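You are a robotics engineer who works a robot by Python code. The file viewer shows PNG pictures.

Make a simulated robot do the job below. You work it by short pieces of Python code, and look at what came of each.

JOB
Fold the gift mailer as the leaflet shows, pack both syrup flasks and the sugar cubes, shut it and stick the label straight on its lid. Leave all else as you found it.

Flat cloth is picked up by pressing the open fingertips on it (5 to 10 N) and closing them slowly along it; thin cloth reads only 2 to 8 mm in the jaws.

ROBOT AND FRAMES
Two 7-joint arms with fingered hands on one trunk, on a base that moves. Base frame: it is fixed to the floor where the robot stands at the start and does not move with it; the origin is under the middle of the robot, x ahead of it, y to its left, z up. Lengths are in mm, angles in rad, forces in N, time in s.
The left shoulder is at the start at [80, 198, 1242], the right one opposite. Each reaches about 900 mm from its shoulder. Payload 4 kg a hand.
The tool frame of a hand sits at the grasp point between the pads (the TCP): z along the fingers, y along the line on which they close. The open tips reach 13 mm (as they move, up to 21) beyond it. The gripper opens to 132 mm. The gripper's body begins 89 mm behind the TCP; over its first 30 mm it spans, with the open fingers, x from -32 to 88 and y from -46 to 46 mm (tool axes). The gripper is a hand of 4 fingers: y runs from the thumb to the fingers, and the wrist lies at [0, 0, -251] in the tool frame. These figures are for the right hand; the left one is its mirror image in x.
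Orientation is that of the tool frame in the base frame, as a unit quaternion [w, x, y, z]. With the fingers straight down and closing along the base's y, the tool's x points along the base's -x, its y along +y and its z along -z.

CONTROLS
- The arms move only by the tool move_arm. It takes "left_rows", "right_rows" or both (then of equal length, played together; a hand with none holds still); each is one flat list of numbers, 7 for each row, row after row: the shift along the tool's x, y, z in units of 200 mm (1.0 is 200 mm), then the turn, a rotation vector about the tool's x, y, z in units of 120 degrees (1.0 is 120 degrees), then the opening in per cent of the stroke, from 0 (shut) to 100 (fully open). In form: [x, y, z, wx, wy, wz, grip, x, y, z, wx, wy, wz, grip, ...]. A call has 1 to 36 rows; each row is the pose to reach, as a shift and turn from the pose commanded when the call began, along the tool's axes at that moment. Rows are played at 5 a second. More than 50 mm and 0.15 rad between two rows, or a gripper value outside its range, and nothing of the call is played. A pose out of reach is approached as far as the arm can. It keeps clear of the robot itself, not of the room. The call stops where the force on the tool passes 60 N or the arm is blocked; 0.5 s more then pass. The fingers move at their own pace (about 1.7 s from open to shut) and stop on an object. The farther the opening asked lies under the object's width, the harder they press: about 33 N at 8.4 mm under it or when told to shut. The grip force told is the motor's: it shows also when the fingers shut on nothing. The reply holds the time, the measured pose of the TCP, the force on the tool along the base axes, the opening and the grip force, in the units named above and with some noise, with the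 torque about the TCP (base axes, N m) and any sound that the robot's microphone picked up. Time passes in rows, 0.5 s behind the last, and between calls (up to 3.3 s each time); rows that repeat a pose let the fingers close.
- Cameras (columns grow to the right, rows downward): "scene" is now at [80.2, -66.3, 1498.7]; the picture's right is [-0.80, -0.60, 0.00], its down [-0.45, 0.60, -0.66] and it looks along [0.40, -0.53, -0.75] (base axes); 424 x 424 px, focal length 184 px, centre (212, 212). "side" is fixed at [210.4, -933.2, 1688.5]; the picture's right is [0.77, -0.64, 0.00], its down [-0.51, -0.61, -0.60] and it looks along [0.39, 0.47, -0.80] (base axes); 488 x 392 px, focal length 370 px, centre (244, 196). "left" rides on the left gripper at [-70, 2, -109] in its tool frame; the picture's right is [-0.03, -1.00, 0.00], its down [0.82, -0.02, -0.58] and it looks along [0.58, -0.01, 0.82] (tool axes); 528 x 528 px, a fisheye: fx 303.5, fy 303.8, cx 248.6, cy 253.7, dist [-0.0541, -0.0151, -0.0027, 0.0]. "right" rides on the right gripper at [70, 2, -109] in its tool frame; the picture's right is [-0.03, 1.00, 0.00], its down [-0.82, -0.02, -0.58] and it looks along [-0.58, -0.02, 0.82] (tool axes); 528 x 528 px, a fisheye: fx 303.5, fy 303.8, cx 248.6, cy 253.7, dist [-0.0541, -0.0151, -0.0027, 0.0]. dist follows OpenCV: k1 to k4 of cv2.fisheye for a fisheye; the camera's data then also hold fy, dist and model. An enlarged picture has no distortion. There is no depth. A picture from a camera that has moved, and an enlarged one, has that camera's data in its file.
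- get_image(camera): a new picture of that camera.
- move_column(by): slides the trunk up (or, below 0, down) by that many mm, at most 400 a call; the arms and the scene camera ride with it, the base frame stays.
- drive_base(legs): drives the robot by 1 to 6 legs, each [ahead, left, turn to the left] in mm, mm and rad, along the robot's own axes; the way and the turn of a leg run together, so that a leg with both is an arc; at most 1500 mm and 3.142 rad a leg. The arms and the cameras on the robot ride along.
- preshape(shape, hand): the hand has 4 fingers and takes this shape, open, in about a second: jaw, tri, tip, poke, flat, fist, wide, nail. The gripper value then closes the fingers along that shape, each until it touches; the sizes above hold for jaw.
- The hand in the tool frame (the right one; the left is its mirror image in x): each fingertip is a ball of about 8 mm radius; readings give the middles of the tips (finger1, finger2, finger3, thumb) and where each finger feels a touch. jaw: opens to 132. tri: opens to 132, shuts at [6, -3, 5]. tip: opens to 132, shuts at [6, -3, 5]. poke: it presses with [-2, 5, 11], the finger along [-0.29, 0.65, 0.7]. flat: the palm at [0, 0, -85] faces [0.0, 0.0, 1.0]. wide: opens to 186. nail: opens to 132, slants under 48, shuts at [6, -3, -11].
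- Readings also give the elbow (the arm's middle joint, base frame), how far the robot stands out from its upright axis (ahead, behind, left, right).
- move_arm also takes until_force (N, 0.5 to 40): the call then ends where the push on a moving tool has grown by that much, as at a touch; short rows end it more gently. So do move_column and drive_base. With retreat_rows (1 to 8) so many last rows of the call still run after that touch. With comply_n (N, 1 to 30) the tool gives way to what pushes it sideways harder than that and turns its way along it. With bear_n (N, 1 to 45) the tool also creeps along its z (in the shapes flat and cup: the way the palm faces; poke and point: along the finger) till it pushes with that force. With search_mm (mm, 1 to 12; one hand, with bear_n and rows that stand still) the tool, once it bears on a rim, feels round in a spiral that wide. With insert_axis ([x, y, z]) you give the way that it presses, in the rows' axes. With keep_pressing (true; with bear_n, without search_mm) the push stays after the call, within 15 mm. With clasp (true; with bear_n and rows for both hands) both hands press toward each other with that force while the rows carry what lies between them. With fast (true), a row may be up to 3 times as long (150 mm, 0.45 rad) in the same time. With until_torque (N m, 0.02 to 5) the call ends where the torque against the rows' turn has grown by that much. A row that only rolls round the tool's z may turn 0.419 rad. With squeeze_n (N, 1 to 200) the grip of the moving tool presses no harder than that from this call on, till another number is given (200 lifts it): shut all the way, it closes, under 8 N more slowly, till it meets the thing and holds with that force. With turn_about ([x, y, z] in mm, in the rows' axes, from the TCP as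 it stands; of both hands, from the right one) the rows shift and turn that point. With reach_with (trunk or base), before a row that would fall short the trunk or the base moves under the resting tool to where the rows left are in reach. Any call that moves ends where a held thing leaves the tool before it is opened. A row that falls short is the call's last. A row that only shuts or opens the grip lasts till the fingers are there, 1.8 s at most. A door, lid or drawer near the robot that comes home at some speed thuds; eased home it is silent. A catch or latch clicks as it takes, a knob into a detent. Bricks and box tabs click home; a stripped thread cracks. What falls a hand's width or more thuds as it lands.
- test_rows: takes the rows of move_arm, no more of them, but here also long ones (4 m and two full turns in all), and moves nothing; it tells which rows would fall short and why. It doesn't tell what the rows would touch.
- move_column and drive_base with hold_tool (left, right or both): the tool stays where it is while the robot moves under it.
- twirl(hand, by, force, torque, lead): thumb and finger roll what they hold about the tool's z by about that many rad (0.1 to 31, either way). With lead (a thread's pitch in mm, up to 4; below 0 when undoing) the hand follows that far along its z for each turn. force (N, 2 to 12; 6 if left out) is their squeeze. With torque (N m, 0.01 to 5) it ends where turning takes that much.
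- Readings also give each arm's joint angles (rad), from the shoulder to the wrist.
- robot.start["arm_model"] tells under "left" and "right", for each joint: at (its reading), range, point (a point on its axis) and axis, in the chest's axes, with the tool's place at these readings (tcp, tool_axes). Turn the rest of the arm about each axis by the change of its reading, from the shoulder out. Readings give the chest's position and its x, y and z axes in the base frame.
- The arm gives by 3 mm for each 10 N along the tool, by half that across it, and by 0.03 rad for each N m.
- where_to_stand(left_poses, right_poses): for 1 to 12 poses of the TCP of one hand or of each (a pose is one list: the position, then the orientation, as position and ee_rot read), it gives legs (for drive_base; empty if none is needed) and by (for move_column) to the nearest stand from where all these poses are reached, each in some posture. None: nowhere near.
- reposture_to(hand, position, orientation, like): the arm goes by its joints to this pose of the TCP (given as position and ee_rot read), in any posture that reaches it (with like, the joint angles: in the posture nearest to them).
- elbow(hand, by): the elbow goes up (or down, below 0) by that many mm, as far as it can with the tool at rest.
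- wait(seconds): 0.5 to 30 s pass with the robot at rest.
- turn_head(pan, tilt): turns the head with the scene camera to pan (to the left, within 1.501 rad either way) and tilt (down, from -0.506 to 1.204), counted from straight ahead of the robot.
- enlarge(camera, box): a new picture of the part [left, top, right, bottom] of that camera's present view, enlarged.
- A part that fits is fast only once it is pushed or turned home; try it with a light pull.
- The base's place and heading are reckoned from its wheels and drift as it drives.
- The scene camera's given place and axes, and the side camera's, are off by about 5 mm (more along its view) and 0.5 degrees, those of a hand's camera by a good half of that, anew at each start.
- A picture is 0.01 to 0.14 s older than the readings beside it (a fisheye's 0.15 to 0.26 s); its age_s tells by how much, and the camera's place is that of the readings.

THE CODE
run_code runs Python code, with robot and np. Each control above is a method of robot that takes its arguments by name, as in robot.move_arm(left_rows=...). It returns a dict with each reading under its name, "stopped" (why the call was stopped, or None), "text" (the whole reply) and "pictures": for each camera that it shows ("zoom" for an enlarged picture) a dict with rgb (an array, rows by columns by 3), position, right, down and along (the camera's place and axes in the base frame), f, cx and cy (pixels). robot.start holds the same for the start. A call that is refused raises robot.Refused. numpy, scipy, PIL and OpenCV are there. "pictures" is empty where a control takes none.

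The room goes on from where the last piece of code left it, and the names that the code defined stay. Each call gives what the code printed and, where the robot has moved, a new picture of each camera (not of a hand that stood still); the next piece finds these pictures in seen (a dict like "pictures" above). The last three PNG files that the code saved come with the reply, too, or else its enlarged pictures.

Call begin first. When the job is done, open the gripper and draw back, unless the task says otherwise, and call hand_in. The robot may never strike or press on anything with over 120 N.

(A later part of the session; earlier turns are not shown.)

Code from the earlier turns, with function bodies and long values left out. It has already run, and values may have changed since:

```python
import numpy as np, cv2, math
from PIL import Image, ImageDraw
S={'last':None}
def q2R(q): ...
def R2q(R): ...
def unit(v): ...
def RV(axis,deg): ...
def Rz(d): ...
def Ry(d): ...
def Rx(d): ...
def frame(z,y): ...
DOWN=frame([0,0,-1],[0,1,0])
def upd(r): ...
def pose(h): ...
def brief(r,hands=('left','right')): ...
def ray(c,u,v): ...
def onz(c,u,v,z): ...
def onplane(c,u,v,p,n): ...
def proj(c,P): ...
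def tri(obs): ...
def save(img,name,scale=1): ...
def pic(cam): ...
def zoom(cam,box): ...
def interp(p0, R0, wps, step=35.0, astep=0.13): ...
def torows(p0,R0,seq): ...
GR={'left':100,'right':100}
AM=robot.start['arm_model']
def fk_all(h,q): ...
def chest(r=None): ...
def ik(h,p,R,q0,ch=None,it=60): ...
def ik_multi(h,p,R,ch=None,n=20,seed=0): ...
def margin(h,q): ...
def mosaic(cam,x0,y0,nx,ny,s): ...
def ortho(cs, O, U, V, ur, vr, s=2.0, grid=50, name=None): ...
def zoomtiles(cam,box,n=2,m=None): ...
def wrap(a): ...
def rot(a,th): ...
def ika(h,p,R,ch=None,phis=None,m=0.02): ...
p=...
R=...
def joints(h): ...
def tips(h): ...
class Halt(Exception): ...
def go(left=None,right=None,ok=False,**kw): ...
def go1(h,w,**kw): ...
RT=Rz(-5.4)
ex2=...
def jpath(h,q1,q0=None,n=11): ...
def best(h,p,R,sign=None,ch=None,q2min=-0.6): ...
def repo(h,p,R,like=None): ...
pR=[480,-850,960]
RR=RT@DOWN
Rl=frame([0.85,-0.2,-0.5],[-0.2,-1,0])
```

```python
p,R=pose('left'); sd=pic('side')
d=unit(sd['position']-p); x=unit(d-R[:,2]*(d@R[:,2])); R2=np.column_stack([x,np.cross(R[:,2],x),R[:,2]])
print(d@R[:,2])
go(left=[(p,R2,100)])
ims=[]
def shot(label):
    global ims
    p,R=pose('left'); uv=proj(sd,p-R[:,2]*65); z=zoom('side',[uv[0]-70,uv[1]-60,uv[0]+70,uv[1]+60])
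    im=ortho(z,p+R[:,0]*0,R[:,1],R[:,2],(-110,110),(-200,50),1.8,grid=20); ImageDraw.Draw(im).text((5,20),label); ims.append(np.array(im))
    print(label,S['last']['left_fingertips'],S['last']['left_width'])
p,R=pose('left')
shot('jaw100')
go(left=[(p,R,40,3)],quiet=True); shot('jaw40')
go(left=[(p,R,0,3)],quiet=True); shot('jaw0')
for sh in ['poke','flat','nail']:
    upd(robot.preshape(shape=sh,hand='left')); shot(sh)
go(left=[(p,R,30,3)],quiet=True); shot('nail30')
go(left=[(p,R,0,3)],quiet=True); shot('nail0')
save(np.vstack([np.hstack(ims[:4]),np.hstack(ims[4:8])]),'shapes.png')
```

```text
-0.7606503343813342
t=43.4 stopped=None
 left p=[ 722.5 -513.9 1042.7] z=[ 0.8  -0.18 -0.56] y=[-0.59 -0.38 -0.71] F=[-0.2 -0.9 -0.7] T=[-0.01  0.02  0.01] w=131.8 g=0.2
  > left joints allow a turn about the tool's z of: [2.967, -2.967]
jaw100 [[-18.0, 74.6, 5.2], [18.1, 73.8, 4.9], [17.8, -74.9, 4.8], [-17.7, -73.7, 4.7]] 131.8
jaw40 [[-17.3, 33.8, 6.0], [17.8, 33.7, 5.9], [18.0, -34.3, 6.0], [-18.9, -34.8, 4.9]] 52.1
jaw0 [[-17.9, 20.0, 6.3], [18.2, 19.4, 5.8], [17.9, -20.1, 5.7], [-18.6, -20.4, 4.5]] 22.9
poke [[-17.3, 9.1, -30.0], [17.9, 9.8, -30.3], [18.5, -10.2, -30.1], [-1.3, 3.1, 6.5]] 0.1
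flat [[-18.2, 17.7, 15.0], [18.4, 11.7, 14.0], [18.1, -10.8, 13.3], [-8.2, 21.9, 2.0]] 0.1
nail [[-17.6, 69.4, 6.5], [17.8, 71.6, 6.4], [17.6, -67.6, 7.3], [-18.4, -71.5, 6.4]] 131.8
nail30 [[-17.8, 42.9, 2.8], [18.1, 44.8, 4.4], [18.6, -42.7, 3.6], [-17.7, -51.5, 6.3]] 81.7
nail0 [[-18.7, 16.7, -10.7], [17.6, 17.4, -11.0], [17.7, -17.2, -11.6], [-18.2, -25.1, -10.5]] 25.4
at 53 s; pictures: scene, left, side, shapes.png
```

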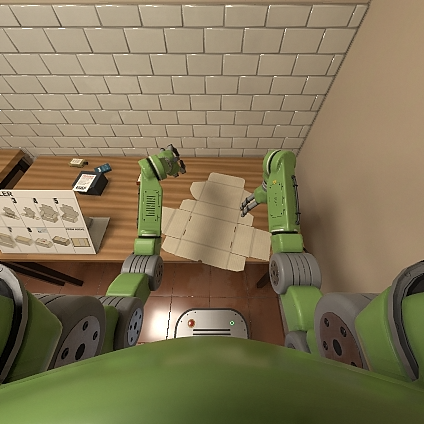

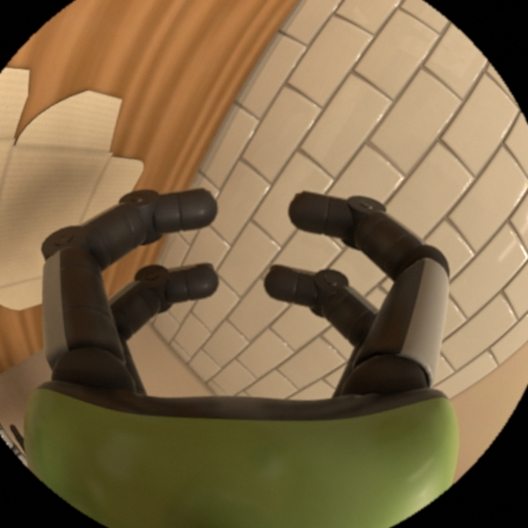

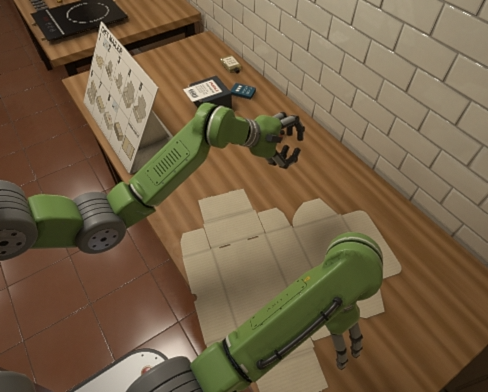

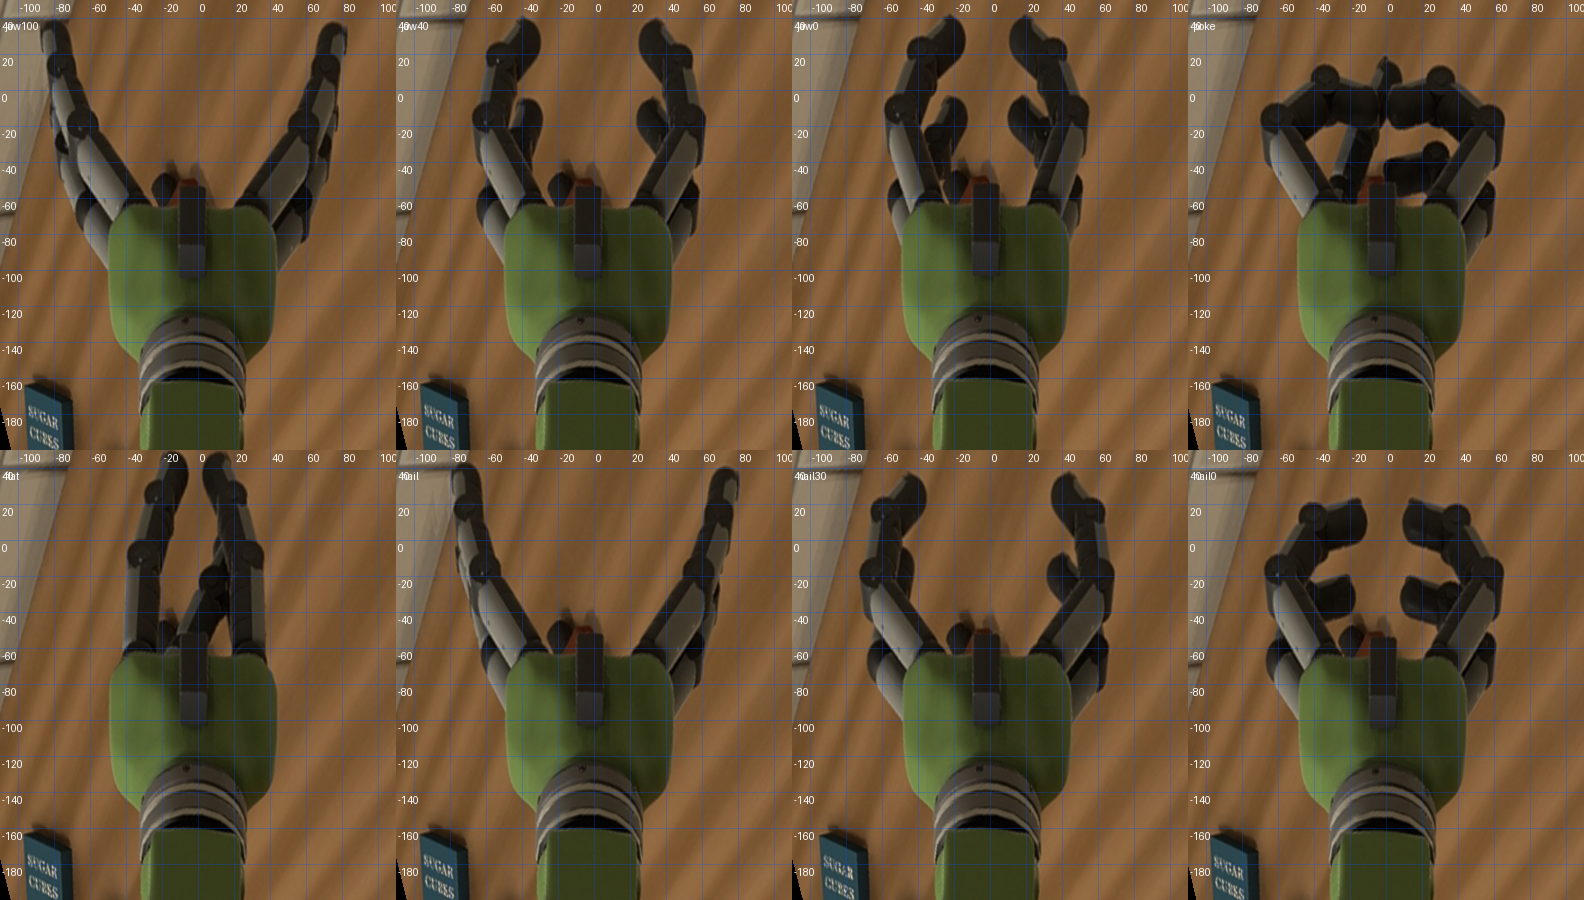

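```python
ex3=r'''
def grip(h,g,**kw):
    r=upd(robot.move_arm(**{h+'_rows':[0,0,0,0,0,0,float(g)]},**kw)); GR[h]=g; return r
def shape(h,s):
    r=upd(robot.preshape(shape=s,hand=h)); GR[h]=100; return r
def look(cam,P,rad):
    c=pic(cam); P=np.array(P,float); uv=proj(c,P); s=rad*c['f']/np.linalg.norm(P-c['position'])
    if c.get('model')!='fisheye': s/= (unit(P-c['position'])@c['along'])**1.3
    h,w=c['rgb'].shape[:2]; sx=s*w/h
    x0=np.clip(uv[0]-sx,0,max(0,w-2*sx)); y0=np.clip(uv[1]-s,0,max(0,h-2*s))
    return zoom(cam,[x0,y0,min(w,x0+2*sx),min(h,y0+2*s)])
'''
open('e3.py','w').write(ex3); exec(ex3)
shape('left','jaw')
DL=Rz(174.6)@DOWN; DR=RT@DOWN
go(left=[([500,-400,960],DL,100)])
O=np.array([487.5,-635.7,798.]); th=-21.05
V=Rz(th)@[1,0,0]; U=Rz(th)@[0,-1,0]
ims=[]
for cam in ['scene','side','left','right']:
    c=look(cam,O,200) if cam in('scene','side') else pic(cam)
    ims.append(np.array(ortho(c,O,U,V,(-200,200),(-170,170),2,grid=20)))
save(np.vstack([np.hstack(ims[:2]),np.hstack(ims[2:])]),'o.png')
```

```text
t=57.5 stopped=None
 left p=[ 500.1 -397.6  958.1] z=[-0.    0.01 -1.  ] y=[-0.09 -1.   -0.01] F=[ 0.1  1.2 -0.8] T=[ 0.04  0.01 -0.01] w=131.3 g=0.1
  > left joints allow a turn about the tool's z of: [3.491, -2.793]
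at 57 s; pictures: scene, left, side, o.png
```

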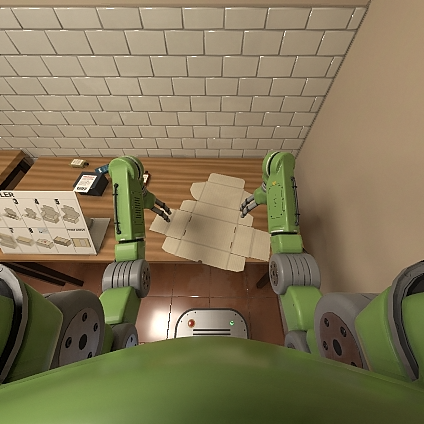

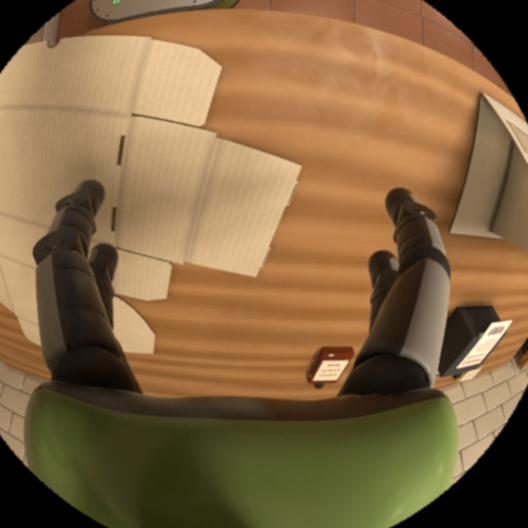

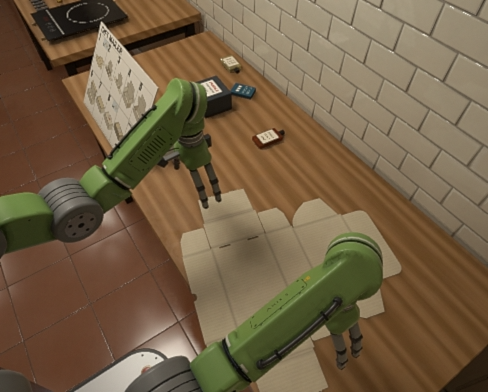

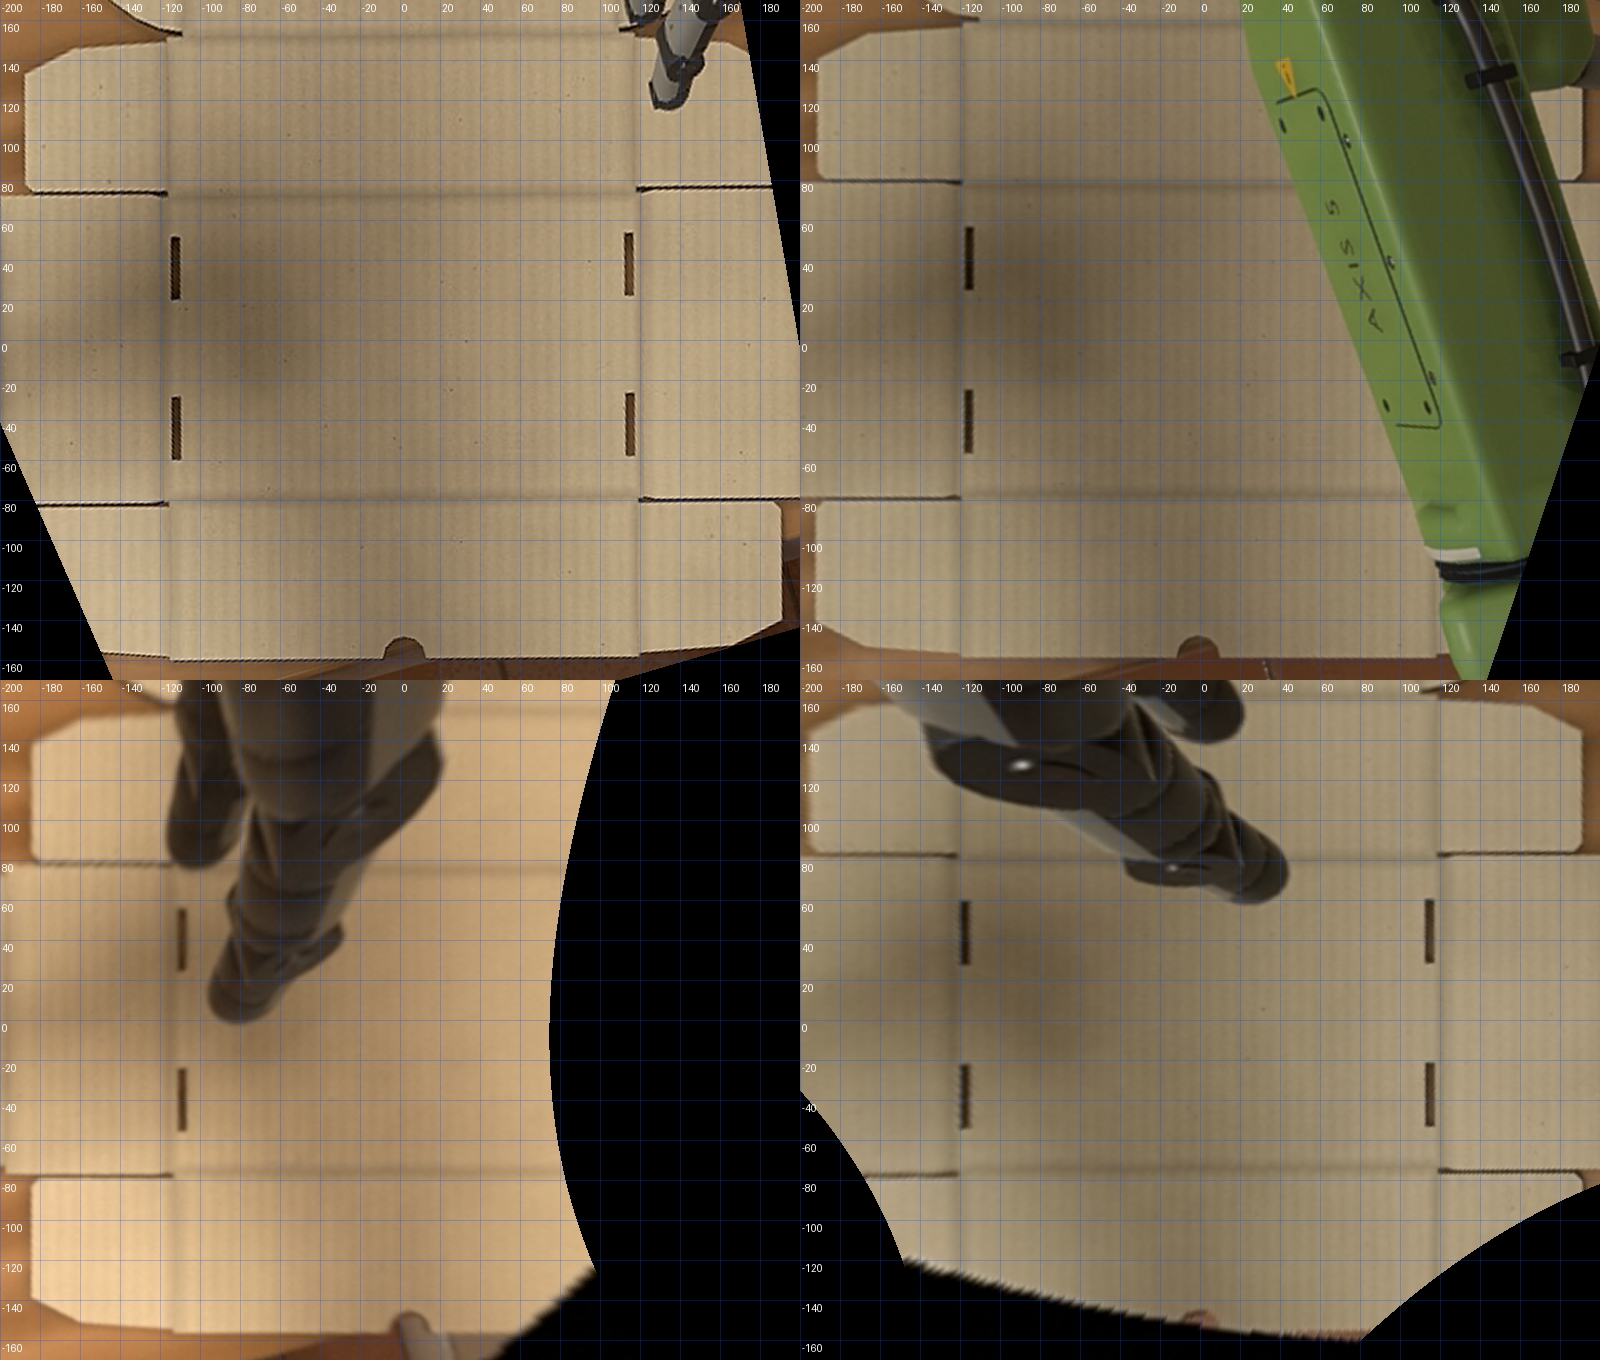

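```python
go(right=[([470,-900,960],DR,100)],quiet=True)
Rl=Rz(180-21.05)@DOWN
go(left=[([488,-634,880],Rl,100),([488,-634,830],Rl,100)])
r=go(left=[([488,-634,795],Rl,100)],step=3,until_force=3)
print(r['text']); print(tips('left'))
```

```text
t=61.0 stopped=None
 left p=[ 487.2 -637.3  832.5] z=[ 0. -0. -1.] y=[-0.36 -0.93  0.  ] F=[ 0.8 -0.1  0.3] T=[0.   0.02 0.  ] w=131.3 g=0.0
  > left joints allow a turn about the tool's z of: [4.014, -2.094]
t=63.1 stopped=stopped in row 8 (left hand): the force on the tool changed by as much as was asked; the commanded pose now lies on the row's line, as far along as the tool got
 left p=[ 488.3 -636.9  816.1] z=[ 0. -0. -1.] y=[-0.36 -0.93  0.  ] F=[-0.5  0.7  0.7] T=[ 0.05 -0.01  0.04] w=131.9 g=0.0
  > left_touch: [-, -, [17.6, -73.5, 12.5], [-18.3, -74.5, 11.9]]
  > left joints allow a turn about the tool's z of: [4.014, -1.92]
  > stopped in row 8 (left hand): the force on the tool changed by as much as was asked; the commanded pose now lies on the row's line, as far along as the tool got
time_s: 63.1
left_position: [488.3, -636.9, 816.1]
left_ee_rot: [0.001, 0.983, -0.185, 0.001]
left_contact_force: [-0.5, 0.7, 0.7]
left_torque: [0.05, -0.01, 0.04]
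left_width: 131.9
left_grip_force: 0.0
left_shape: jaw
left_fingertips: [[-18.5, 73.9, 4.9], [18.3, 73.6, 4.8], [18.3, -73.8, 5.4], [-18.2, -74.2, 6.1]]
left_touch: [-, -, [17.6, -73.5, 12.5], [-18.3, -74.5, 11.9]]
left_joint angles: [-0.414, 0.175, 0.429, 1.096, 2.431, 2.091, 0.984]
left_elbow: [215.1, -486.5, 1065.6]
right_position: [470.6, -902.0, 961.9]
right_ee_rot: [0.003, 0.047, 0.999, -0.002]
right_contact_force: [0.2, -0.5, 0.0]
right_torque: [-0.01, -0.02, 0.02]
right_width: 131.7
right_grip_force: 0.1
right_shape: jaw
right_fingertips: [[17.2, 73.2, 4.5], [-18.3, 74.2, 5.1], [-18.7, -73.4, 5.1], [18.6, -73.6, 4.7]]
right_joint angles: [0.131, -0.213, 1.332, 0.803, 2.18, 2.466, 0.49]
right_elbow: [177.4, -836.8, 1144.8]
left joints allow a turn about the tool's z of: [4.014, -1.92]
trunk travel left (down, up): [-758.0, 82.0]
robot x, y, heading: [-16.0, -604.4, -0.082]
stands out: [568.0, 275.0, 286.0, 340.0]
chest position: [-13.4, -605.5, 1348.4]
chest axes: [[0.9965, -0.0834, -0.0023], [0.0834, 0.9965, 0.0007], [0.0023, -0.0009, 1.0]]
head pan, tilt: [0.002, 0.998]
stopped in row 8 (left hand): the force on the tool changed by as much as was asked; the commanded pose now lies on the row's line, as far along as the tool got
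[[ 444.21 -699.03  811.27]
 [ 478.6  -712.13  811.46]
 [ 532.18 -574.81  810.63]
 [ 498.33 -561.17  809.84]]
at 63 s; pictures: scene, right, left, side
```

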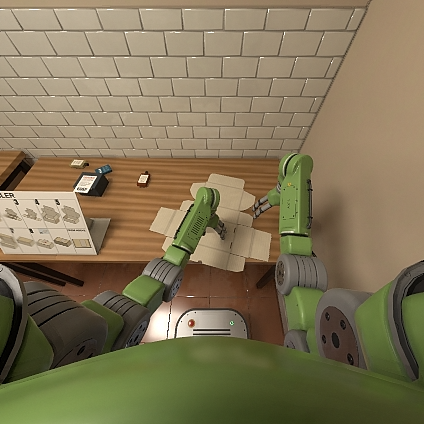

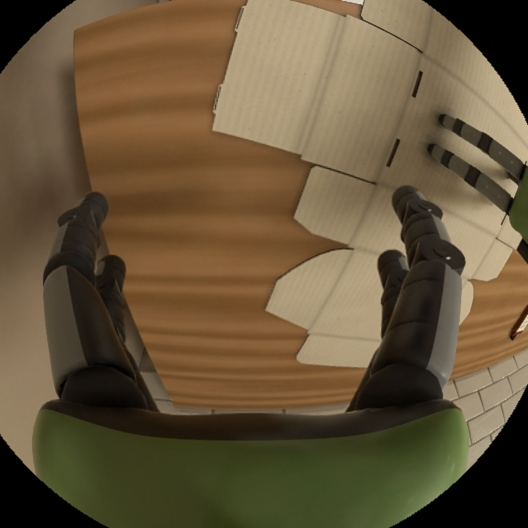

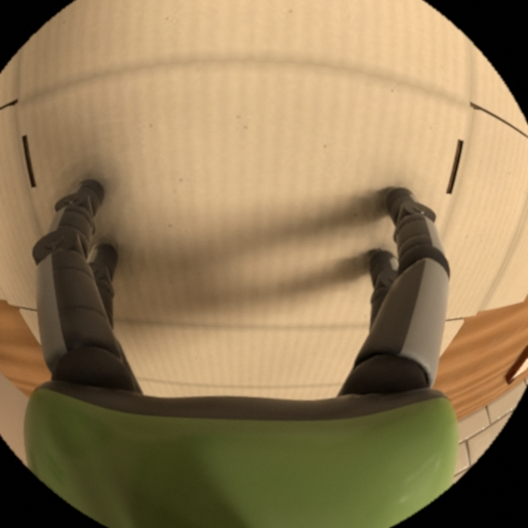

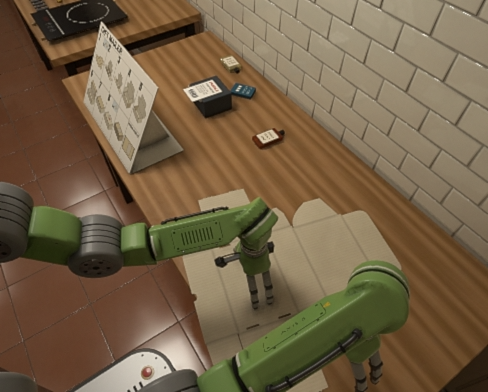

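```python
p,R=pose('left')
r=go(left=[(p,R,100,5)],bear_n=7)
p,R=pose('left')
r=go(left=[(p+[-44,-2,0],Rz(15.5)@R,100,14)],bear_n=7)
p,R=pose('left')
go(left=[(p+[0,0,60],R,100),([470,-400,950],DL,100)])
O=np.array([443,-638,802.5]); th=-5.55
V=Rz(th)@[1,0,0]; U=Rz(th)@[0,-1,0]
ims=[]
for cam in ['scene','side']:
    c=look(cam,O,260)
    ims.append(np.array(ortho(c,O,U,V,(-300,300),(-170,170),2,grid=20)))
save(np.vstack(ims),'o.png')
```

```text
t=64.7 stopped=None
 left p=[ 488.2 -634.5  814.4] z=[ 0. -0. -1.] y=[-0.36 -0.93  0.  ] F=[-2.3  0.7  6. ] T=[ 0.06 -0.01 -0.01] w=130.3 g=0.0
  > left_mean force: [-0.72, 0.63, 5.53]
  > left_touch: [[-18.9, 74.8, 11.3], [18.0, 74.9, 11.4], [17.5, -74.6, 10.7], [-19.4, -74.0, 10.4]]
  > right_mean force: [0.19, 0.01, 0.07]
  > left joints allow a turn about the tool's z of: [4.014, -1.92]
t=68.0 stopped=None
 left p=[ 444.9 -639.8  815.5] z=[ 0.  0. -1.] y=[-0.1  -0.99 -0.  ] F=[2.2 1.4 6.8] T=[-0.03 -0.06 -0.02] w=131.6 g=0.0
  > left_touch: [[-17.8, 75.6, 11.4], [17.6, 74.5, 10.6], [18.3, -75.7, 12.0], [-19.1, -74.3, 11.6]]
  > left joints allow a turn about the tool's z of: [4.363, -1.745]
t=70.6 stopped=None
 left p=[ 467.9 -396.8  946. ] z=[-0.   -0.01 -1.  ] y=[-0.09 -1.    0.01] F=[-0.4 -0.3 -0.5] T=[-0.01 -0.02 -0.02] w=132.0 g=0.0
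  > left joints allow a turn about the tool's z of: [3.491, -2.793]
at 71 s; pictures: scene, left, side, o.png
```

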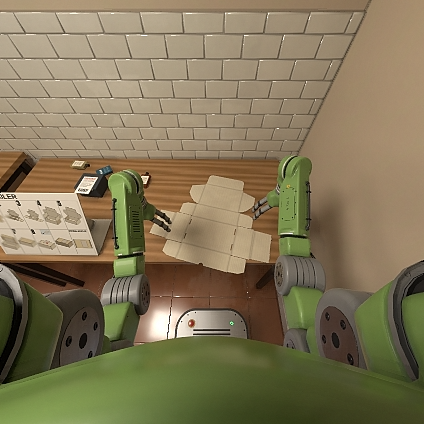

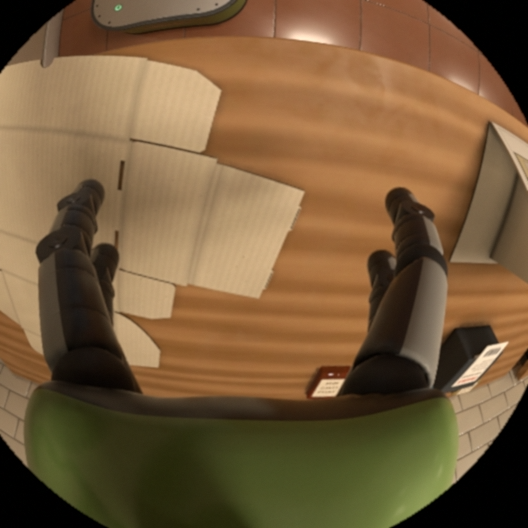

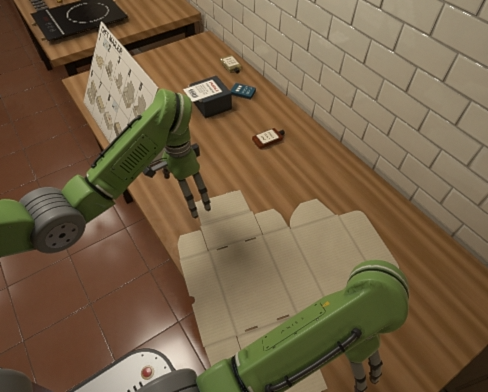

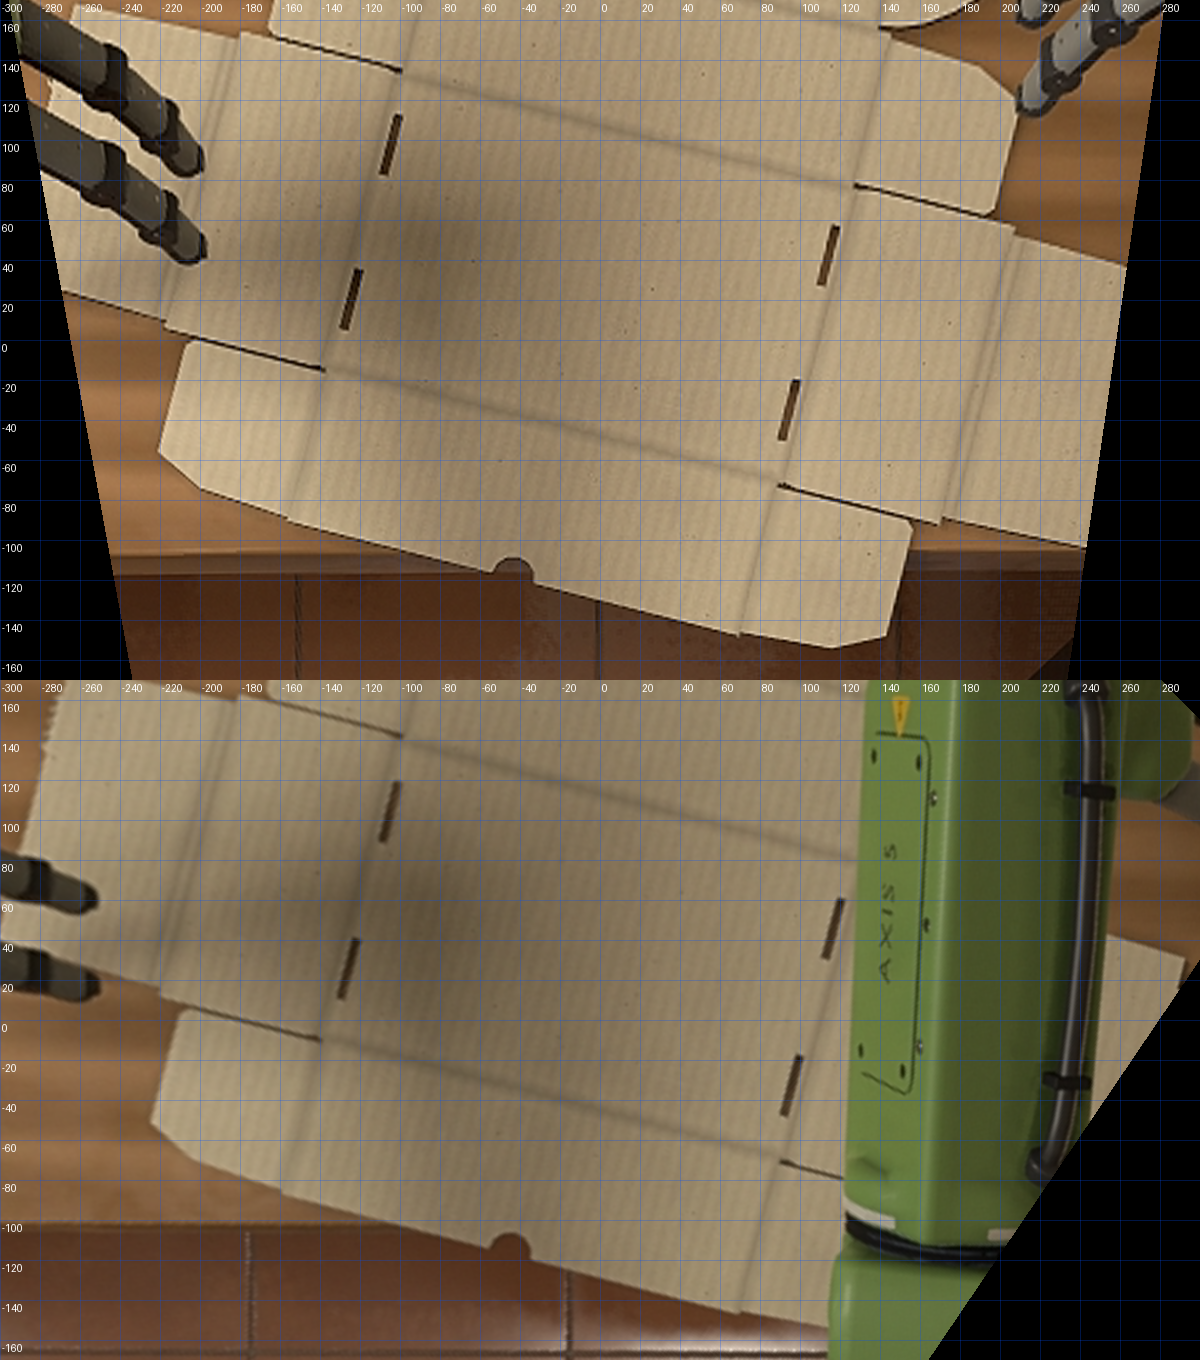

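```python
bx=r'''
ZT=800.0
BX={'O':np.array([0,0,ZT]),'th':0.}
def setbox(O,th): BX['O']=np.array([O[0],O[1],ZT],float); BX['th']=th
def BR():
    th=BX['th']; return np.column_stack([Rz(th)@[0,-1,0],Rz(th)@[1,0,0],[0,0,1]])
def B(u,v,h): return BX['O']+BR()@np.array([u,v,h],float)
def toB(p): return (np.array(p,float)-BX['O'])@BR()
def BF(z,x=None,y=None):
    z=unit(z)
    if x is not None:
        x=np.array(x,float); x=unit(x-z*(x@z)); return BR()@np.column_stack([x,np.cross(z,x),z])
    return BR()@frame(z,y)
def at(P,R,a): return np.array(P,float)-R@np.array(a,float)
def sn(d): return math.sin(math.radians(d))
def cs(d): return math.cos(math.radians(d))
def top(cam,h=2.5,ur=(-300,300),vr=(-170,170),s=2,c=None,grid=20):
    if c is None:
        c=look(cam,B(np.mean(ur),np.mean(vr),h),0.55*max(ur[1]-ur[0],vr[1]-vr[0])) if cam in('scene','side') else pic(cam)
    R=BR(); return np.array(ortho(c,B(0,0,h),R[:,0],R[:,1],ur,vr,s,grid=grid))
def bb(h):
    p,R=pose(h); print(h,'B',toB(p),'tips',toB(tips(h)).round(1).tolist(),'F',np.array(S['last'][h+'_contact_force'])@BR(),'q',joints(h))
'''
open('b.py','w').write(bx); exec(bx)
setbox(O+U*-5.3+V*34,-19.75); print(BX)
r=upd(robot.drive_base(legs=[[-70,0,0]])); r=upd(robot.move_column(by=-40)); brief(r); print(r['robot x, y, heading'])
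def frontpose(th,al,u=92,rho=68,dv=0):
    R=BF([0,sn(al),-cs(al)],x=[1,0,0]); P=B(u,-76.5-rho*cs(th)-9.5*sn(th)+dv,1.5+rho*sn(th)-9.5*cs(th))
    return at(P,R,[0,34,6]),R
RL=BF([0,0,-1],x=[0,1,0])
go(left=[(B(-40,25,100),RL,40),(B(-40,25,30),RL,40)],test=True)
p,R=frontpose(-12,35,dv=-35)
w=[(p+[0,0,120],R,40),(p,R,40),(*frontpose(-12,35),40)]+[(*frontpose(t,max(0,35-t*35/90)),40) for t in range(0,131,10)]
go(right=w,test=True)
print(best('right',*frontpose(-12,35,dv=-35),1),best('right',*frontpose(130,0),1))
```

```text
{'O': array([ 477.35, -636.01,  800.  ]), 'th': -19.75}
t=73.4 stopped=None
 left p=[ 396.7 -390.3  904.8] z=[ 0.   -0.01 -1.  ] y=[-0.09 -1.    0.01] F=[ 0.4 -0.1  0.5] T=[-0.01 -0.01  0.02] w=132.0 g=0.0
 right p=[ 400.7 -894.8  923. ] z=[ 0.01 -0.   -1.  ] y=[ 0.09  1.   -0.  ] F=[0.4 0.  0.1] T=[ 0.   -0.03 -0.02] w=131.7 g=0.0
[-84.0, -600.2, -0.083]
every row is in reach
left fingertips at the last pose, as now bent (base frame): [[474.0, -670.0, 824.0], [508.0, -683.0, 825.0], [557.0, -543.0, 825.0], [524.0, -531.0, 825.0]]
every row is in reach
right fingertips at the last pose, as now bent (base frame): [[364.0, -712.0, 860.0], [376.0, -679.0, 860.0], [516.0, -729.0, 859.0], [503.0, -763.0, 859.0]]
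[-0.84 -0.37  0.24  1.88  2.06  1.75  0.54] [-0.26  0.15  0.62  1.11  2.23  2.41 -0.4 ]
at 73 s; pictures: scene, right, left, side
```

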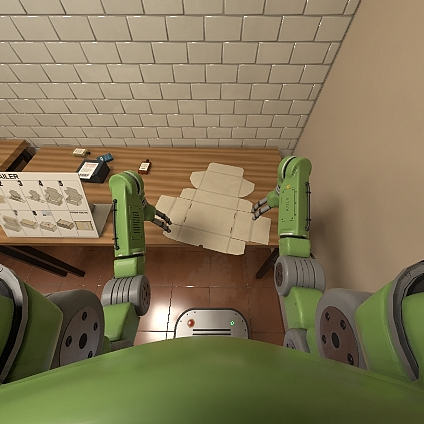

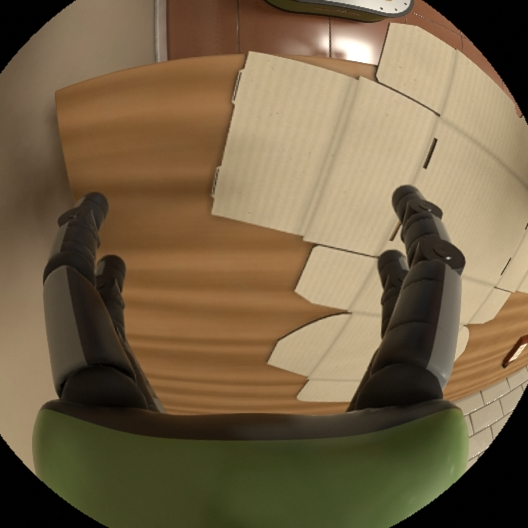

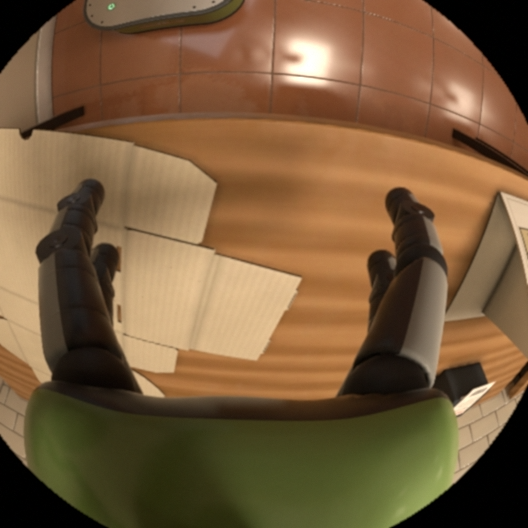

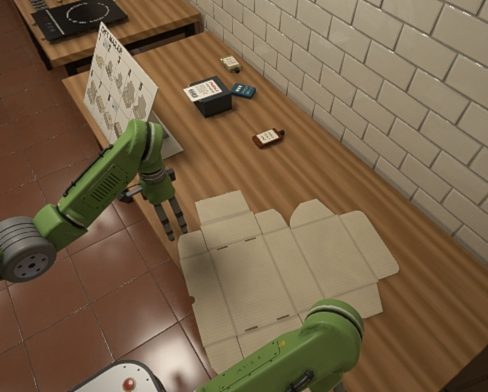

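```python
go(left=[(B(-55,25,100),RL,40),(B(-55,25,24),RL,40,3)],quiet=True)
r=go(left=[(B(-55,25,8),RL,40)],step=3,until_force=2,quiet=True); bb('left')
def press(h,n=10,rows=6):
    r=upd(robot.move_arm(**{h+'_rows':[0,0,0,0,0,0,float(GR[h])]*rows},bear_n=n,keep_pressing=True)); bb(h); return r
press('left',10)
p,R=frontpose(-12,35,dv=-35)
go(right=[(p+[0,0,120],R,40),(p,R,40,3)]); bb('right')
z=look('right',B(92,-120,0),110)
save(top('scene',ur=(-200,200),vr=(-220,100)),'o.png')
```

```text
t=78.1 stopped=stopped in row 5 (left hand): the force on the tool changed by as much as was asked; the commanded pose now lies on the row's line, as far along as the tool got
 left p=[ 519.2 -591.7  818. ] z=[-0. -0. -1.] y=[-0.34 -0.94  0.  ] F=[ 0.6 -0.3  0.9] T=[-0.02  0.    0.  ] w=52.7 g=0.1
  > left_touch: [-, [18.9, 35.3, 15.5], -, -]
  > left joints allow a turn about the tool's z of: [4.014, -2.094]
  > stopped in row 5 (left hand): the force on the tool changed by as much as was asked; the commanded pose now lies on the row's line, as far along as the tool got
left B [-55.85  24.41  18.  ] tips [[-21.1, 6.8, 13.2], [-22.2, 41.8, 13.2], [-90.0, 42.5, 13.2], [-90.5, 6.5, 12.3]] F [0.08 0.67 0.9 ] q [-0.26  0.53  0.3   0.81  2.48  2.    0.91]
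left B [-54.81  26.27  17.6 ] tips [[-20.1, 8.6, 12.7], [-21.2, 43.6, 12.8], [-89.0, 44.4, 12.9], [-89.5, 8.4, 11.9]] F [-0.07 -3.64 10.6 ] q [-0.26  0.54  0.29  0.81  2.49  1.99  0.92]
t=83.4 stopped=None
 right p=[ 303.3 -671.8  800.9] z=[ 0.54 -0.2  -0.82] y=[-0.77  0.28 -0.57] F=[-0.2  0.5  0. ] T=[0. 0. 0.] w=52.4 g=0.0
  > left_touch: [[-19.5, 33.8, 14.4], -, [17.9, -35.0, 14.1], -]
  > right joints allow a turn about the tool's z of: [2.443, -3.84]
right B [  92.5  -151.72    0.9 ] tips [[110.1, -176.8, -23.3], [74.8, -177.3, -22.3], [75.0, -121.0, 16.5], [110.8, -120.8, 16.3]] F [-0.4  -0.36  0.  ] q [-0.84 -0.72  0.91  1.4   2.12  1.58  0.7 ]
at 83 s; pictures: scene, right, left, side, o.png
```

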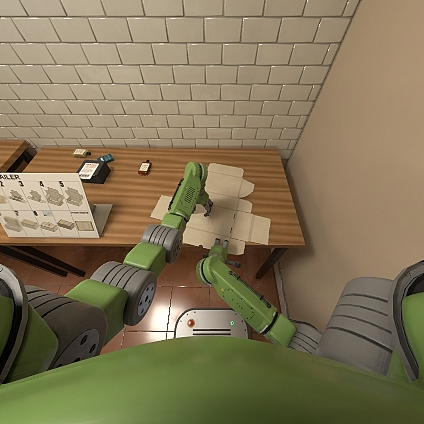

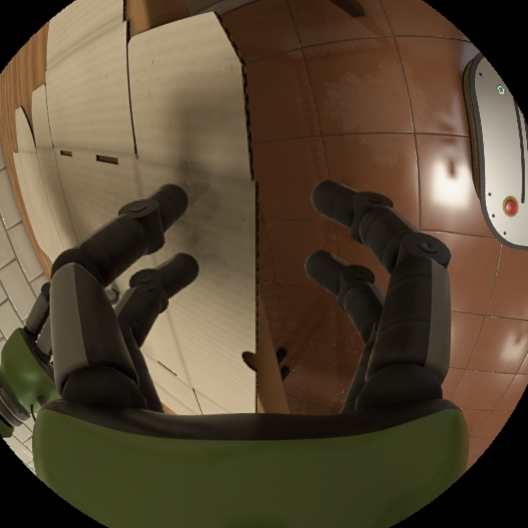

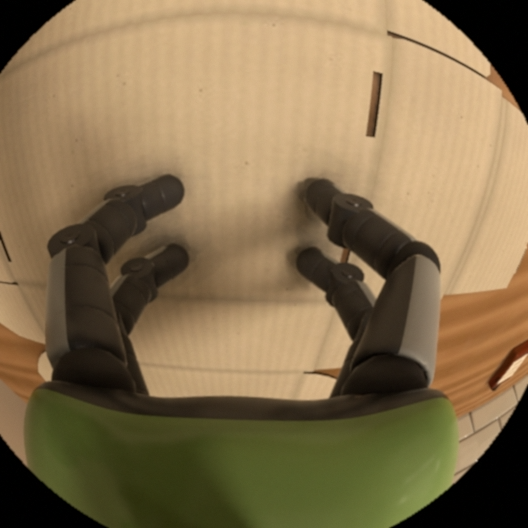

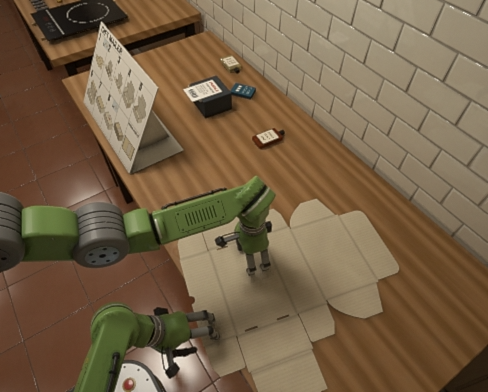

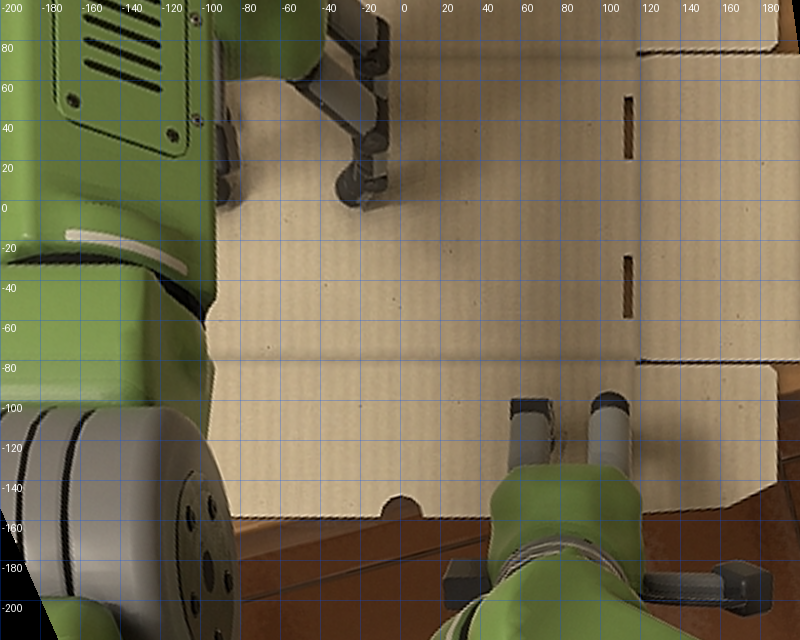

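```python
def fal(t): return max(0,35-max(t,0)*35/90)
go(right=[(*frontpose(-12,35),40,3)],quiet=True)
for t0,t1 in [(-12,20),(20,60)]:
    w=[(*frontpose(t,fal(t)),40) for t in np.linspace(t0,t1,8)[1:]]; w+=[w[-1]]*3
    r=go(right=w); bb('right')
```

```text
t=87.6 stopped=None
 right p=[ 336.8 -685.3  837.9] z=[ 0.43 -0.15 -0.89] y=[-0.84  0.3  -0.46] F=[-1.4 -0.1 -2.3] T=[-0.02 -0.08  0.  ] w=53.0 g=0.1
  > left_mean force: [-0.69, 0.3, 10.06]
  > left_touch: [[-22.3, 35.1, 14.5], -, [13.3, -34.9, 15.1], [-22.2, -38.6, 13.9]]
  > right_mean force: [-0.4, 0.16, -3.19]
  > right_touch: [[18.6, 35.8, -7.1], [-18.3, 34.2, -7.2], -, -]
  > right joints allow a turn about the tool's z of: [2.793, -3.491]
right B [  93.88 -115.63   37.9 ] tips [[111.6, -144.7, 17.2], [75.6, -144.8, 17.5], [76.3, -83.1, 49.4], [112.1, -82.8, 49.0]] F [ 0.57 -1.28 -2.3 ] q [-0.64 -0.68  1.03  1.38  2.25  1.71  0.37]
t=90.1 stopped=None
 right p=[ 362.7 -693.9  866.7] z=[ 0.19 -0.07 -0.98] y=[-0.92  0.33 -0.2 ] F=[-2.8 -2.  -3.4] T=[-0.03 -0.05  0.1 ] w=52.9 g=0.1
  > left_mean force: [2.08, -0.52, 8.59]
  > left_touch: [[-22.9, 35.4, 13.7], -, -, [-22.9, -36.8, 14.1]]
  > right_mean force: [-3.42, -0.47, -2.93]
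  > right_touch: [[17.4, 28.5, 1.6], [-17.8, 29.4, 0.7], -, -]
  > right joints allow a turn about the tool's z of: [3.142, -3.142]
right B [ 93.22 -88.35  66.7 ] tips [[110.7, -120.9, 55.4], [74.8, -121.8, 54.8], [75.9, -53.8, 69.0], [111.7, -53.9, 68.7]] F [ 2.83 -1.96 -3.4 ] q [-0.45 -0.49  1.19  1.13  2.31  2.06 -0.01]
at 90 s; pictures: scene, right, side
```

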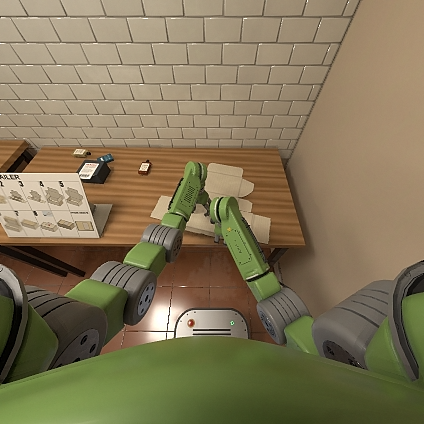

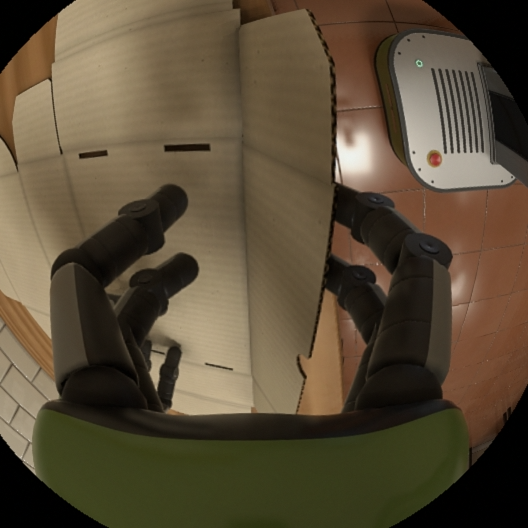

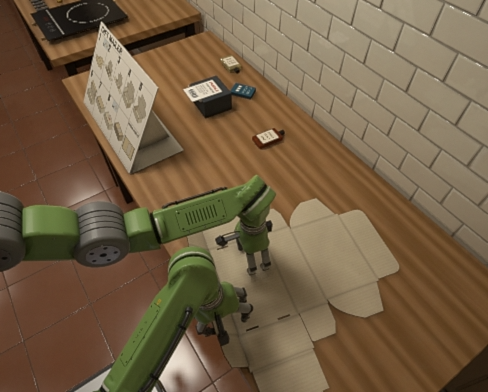

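```python
save(np.hstack([top('side',ur=(-200,300),vr=(-200,200),s=1.6),top('right',ur=(-200,300),vr=(-200,200),s=1.6)]),'o.png'); bb('left')
```

```text
left B [-55.46  26.89  19.4 ] tips [[-20.2, 8.5, 15.3], [-21.0, 45.5, 14.4], [-89.5, 44.1, 14.7], [-89.5, 9.3, 13.7]] F [-0.71  1.98  9.6 ] q [-0.26  0.55  0.28  0.79  2.5   1.97  0.92]
at 90 s; pictures: o.png
```

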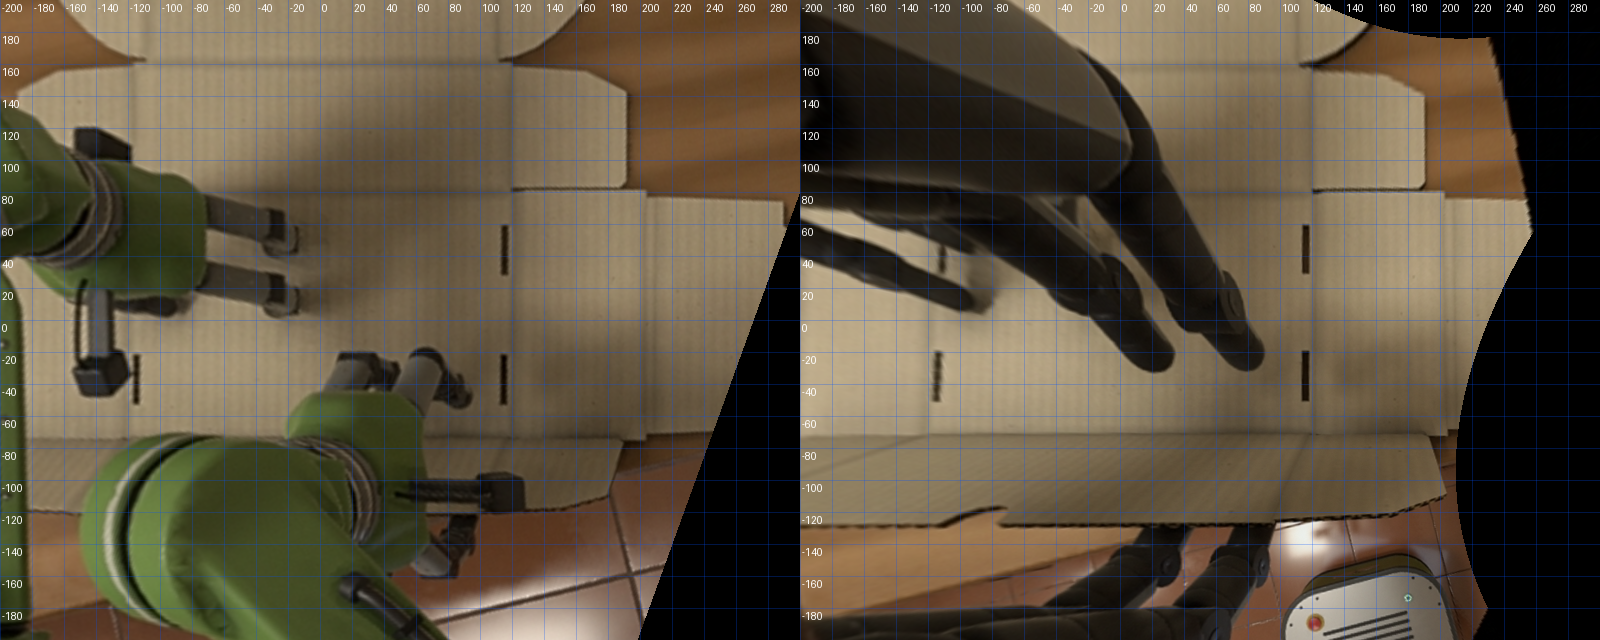

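```python
press('left',22,8)
def touchB(h):
    p,R=pose(h); t=S['last'].get(h+'_touch'); return t
for t0,t1 in [(60,90),(90,115)]:
    w=[(*frontpose(t,fal(t),u=85,rho=66),40) for t in np.linspace(t0,t1,7)[1:]]; w+=[w[-1]]*3
    r=go(right=w); bb('right')
for t in [105,95,85,75,65]:
    r=go(right=[(*frontpose(t,fal(t),u=85,rho=66),40)]*4,quiet=True); print(t,np.array(r['right_mean force'])@BR(),r.get('right_touch'))
```

```text
left B [-54.89  28.26  17.1 ] tips [[-19.7, 9.7, 12.7], [-20.5, 46.6, 12.3], [-89.9, 46.1, 11.4], [-90.0, 9.3, 12.0]] F [-0.1  -3.86 21.9 ] q [-0.26  0.56  0.26  0.79  2.51  1.96  0.93]
t=94.6 stopped=None
 right p=[ 398.2 -697.7  874.1] z=[-0.01  0.   -1.  ] y=[-0.94  0.33  0.01] F=[-3.2 -0.2  0.8] T=[-0.01  0.04  0.02] w=52.2 g=0.1
  > left_mean force: [-2.96, 0.86, 22.66]
  > left_touch: [[-19.9, 35.4, 14.6], -, [15.8, -34.3, 14.7], -]
  > right_mean force: [-3.24, 0.12, -0.1]
  > right_touch: [[18.1, 27.5, 4.4], [-18.2, 27.0, 5.0], -, -]
  > right joints allow a turn about the tool's z of: [3.491, -2.967]
right B [ 84.81 -53.65  74.1 ] tips [[102.8, -87.6, 68.6], [67.1, -86.8, 68.6], [67.1, -19.6, 69.1], [102.9, -19.4, 68.7]] F [ 1.27 -2.94  0.8 ] q [-0.33 -0.17  1.16  0.8   2.33  2.25 -0.23]
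t=96.8 stopped=None
 right p=[ 427.6 -708.   872.7] z=[-0.  0. -1.] y=[-0.94  0.34  0.  ] F=[-3.4  1.2  0.9] T=[ 0.01  0.01 -0.01] w=53.3 g=0.1
  > left_mean force: [-2.96, -0.34, 21.8]
  > left_touch: [[-21.8, 35.1, 13.8], [15.4, 34.6, 14.9], [15.8, -35.2, 14.1], [-23.0, -38.0, 14.5]]
  > right_mean force: [-3.03, 1.47, 0.39]
  > right_touch: [[17.6, 27.8, 8.1], [-17.8, 26.9, 7.5], -, -]
  > right joints allow a turn about the tool's z of: [3.491, -2.967]
right B [ 84.56 -22.5   72.7 ] tips [[102.2, -56.6, 66.9], [66.4, -56.4, 67.7], [67.2, 11.8, 68.0], [103.0, 11.6, 67.5]] F [ 0.02 -3.61  0.9 ] q [-0.29 -0.05  1.08  0.74  2.37  2.2  -0.23]
105 [-1.1  -2.01  1.26] [[17.7, 26.7, 6.8], [-18.0, 26.3, 6.5], None, None]
95 [ 0.23 -1.2   0.27] [[18.7, 28.1, 5.1], [-17.5, 27.8, 5.7], None, None]
85 [ 0.05 -1.19 -0.61] None
75 [ 0.25 -0.06  0.14] None
65 [-0.13  0.11 -0.21] None
at 103 s; pictures: scene, right, side
```

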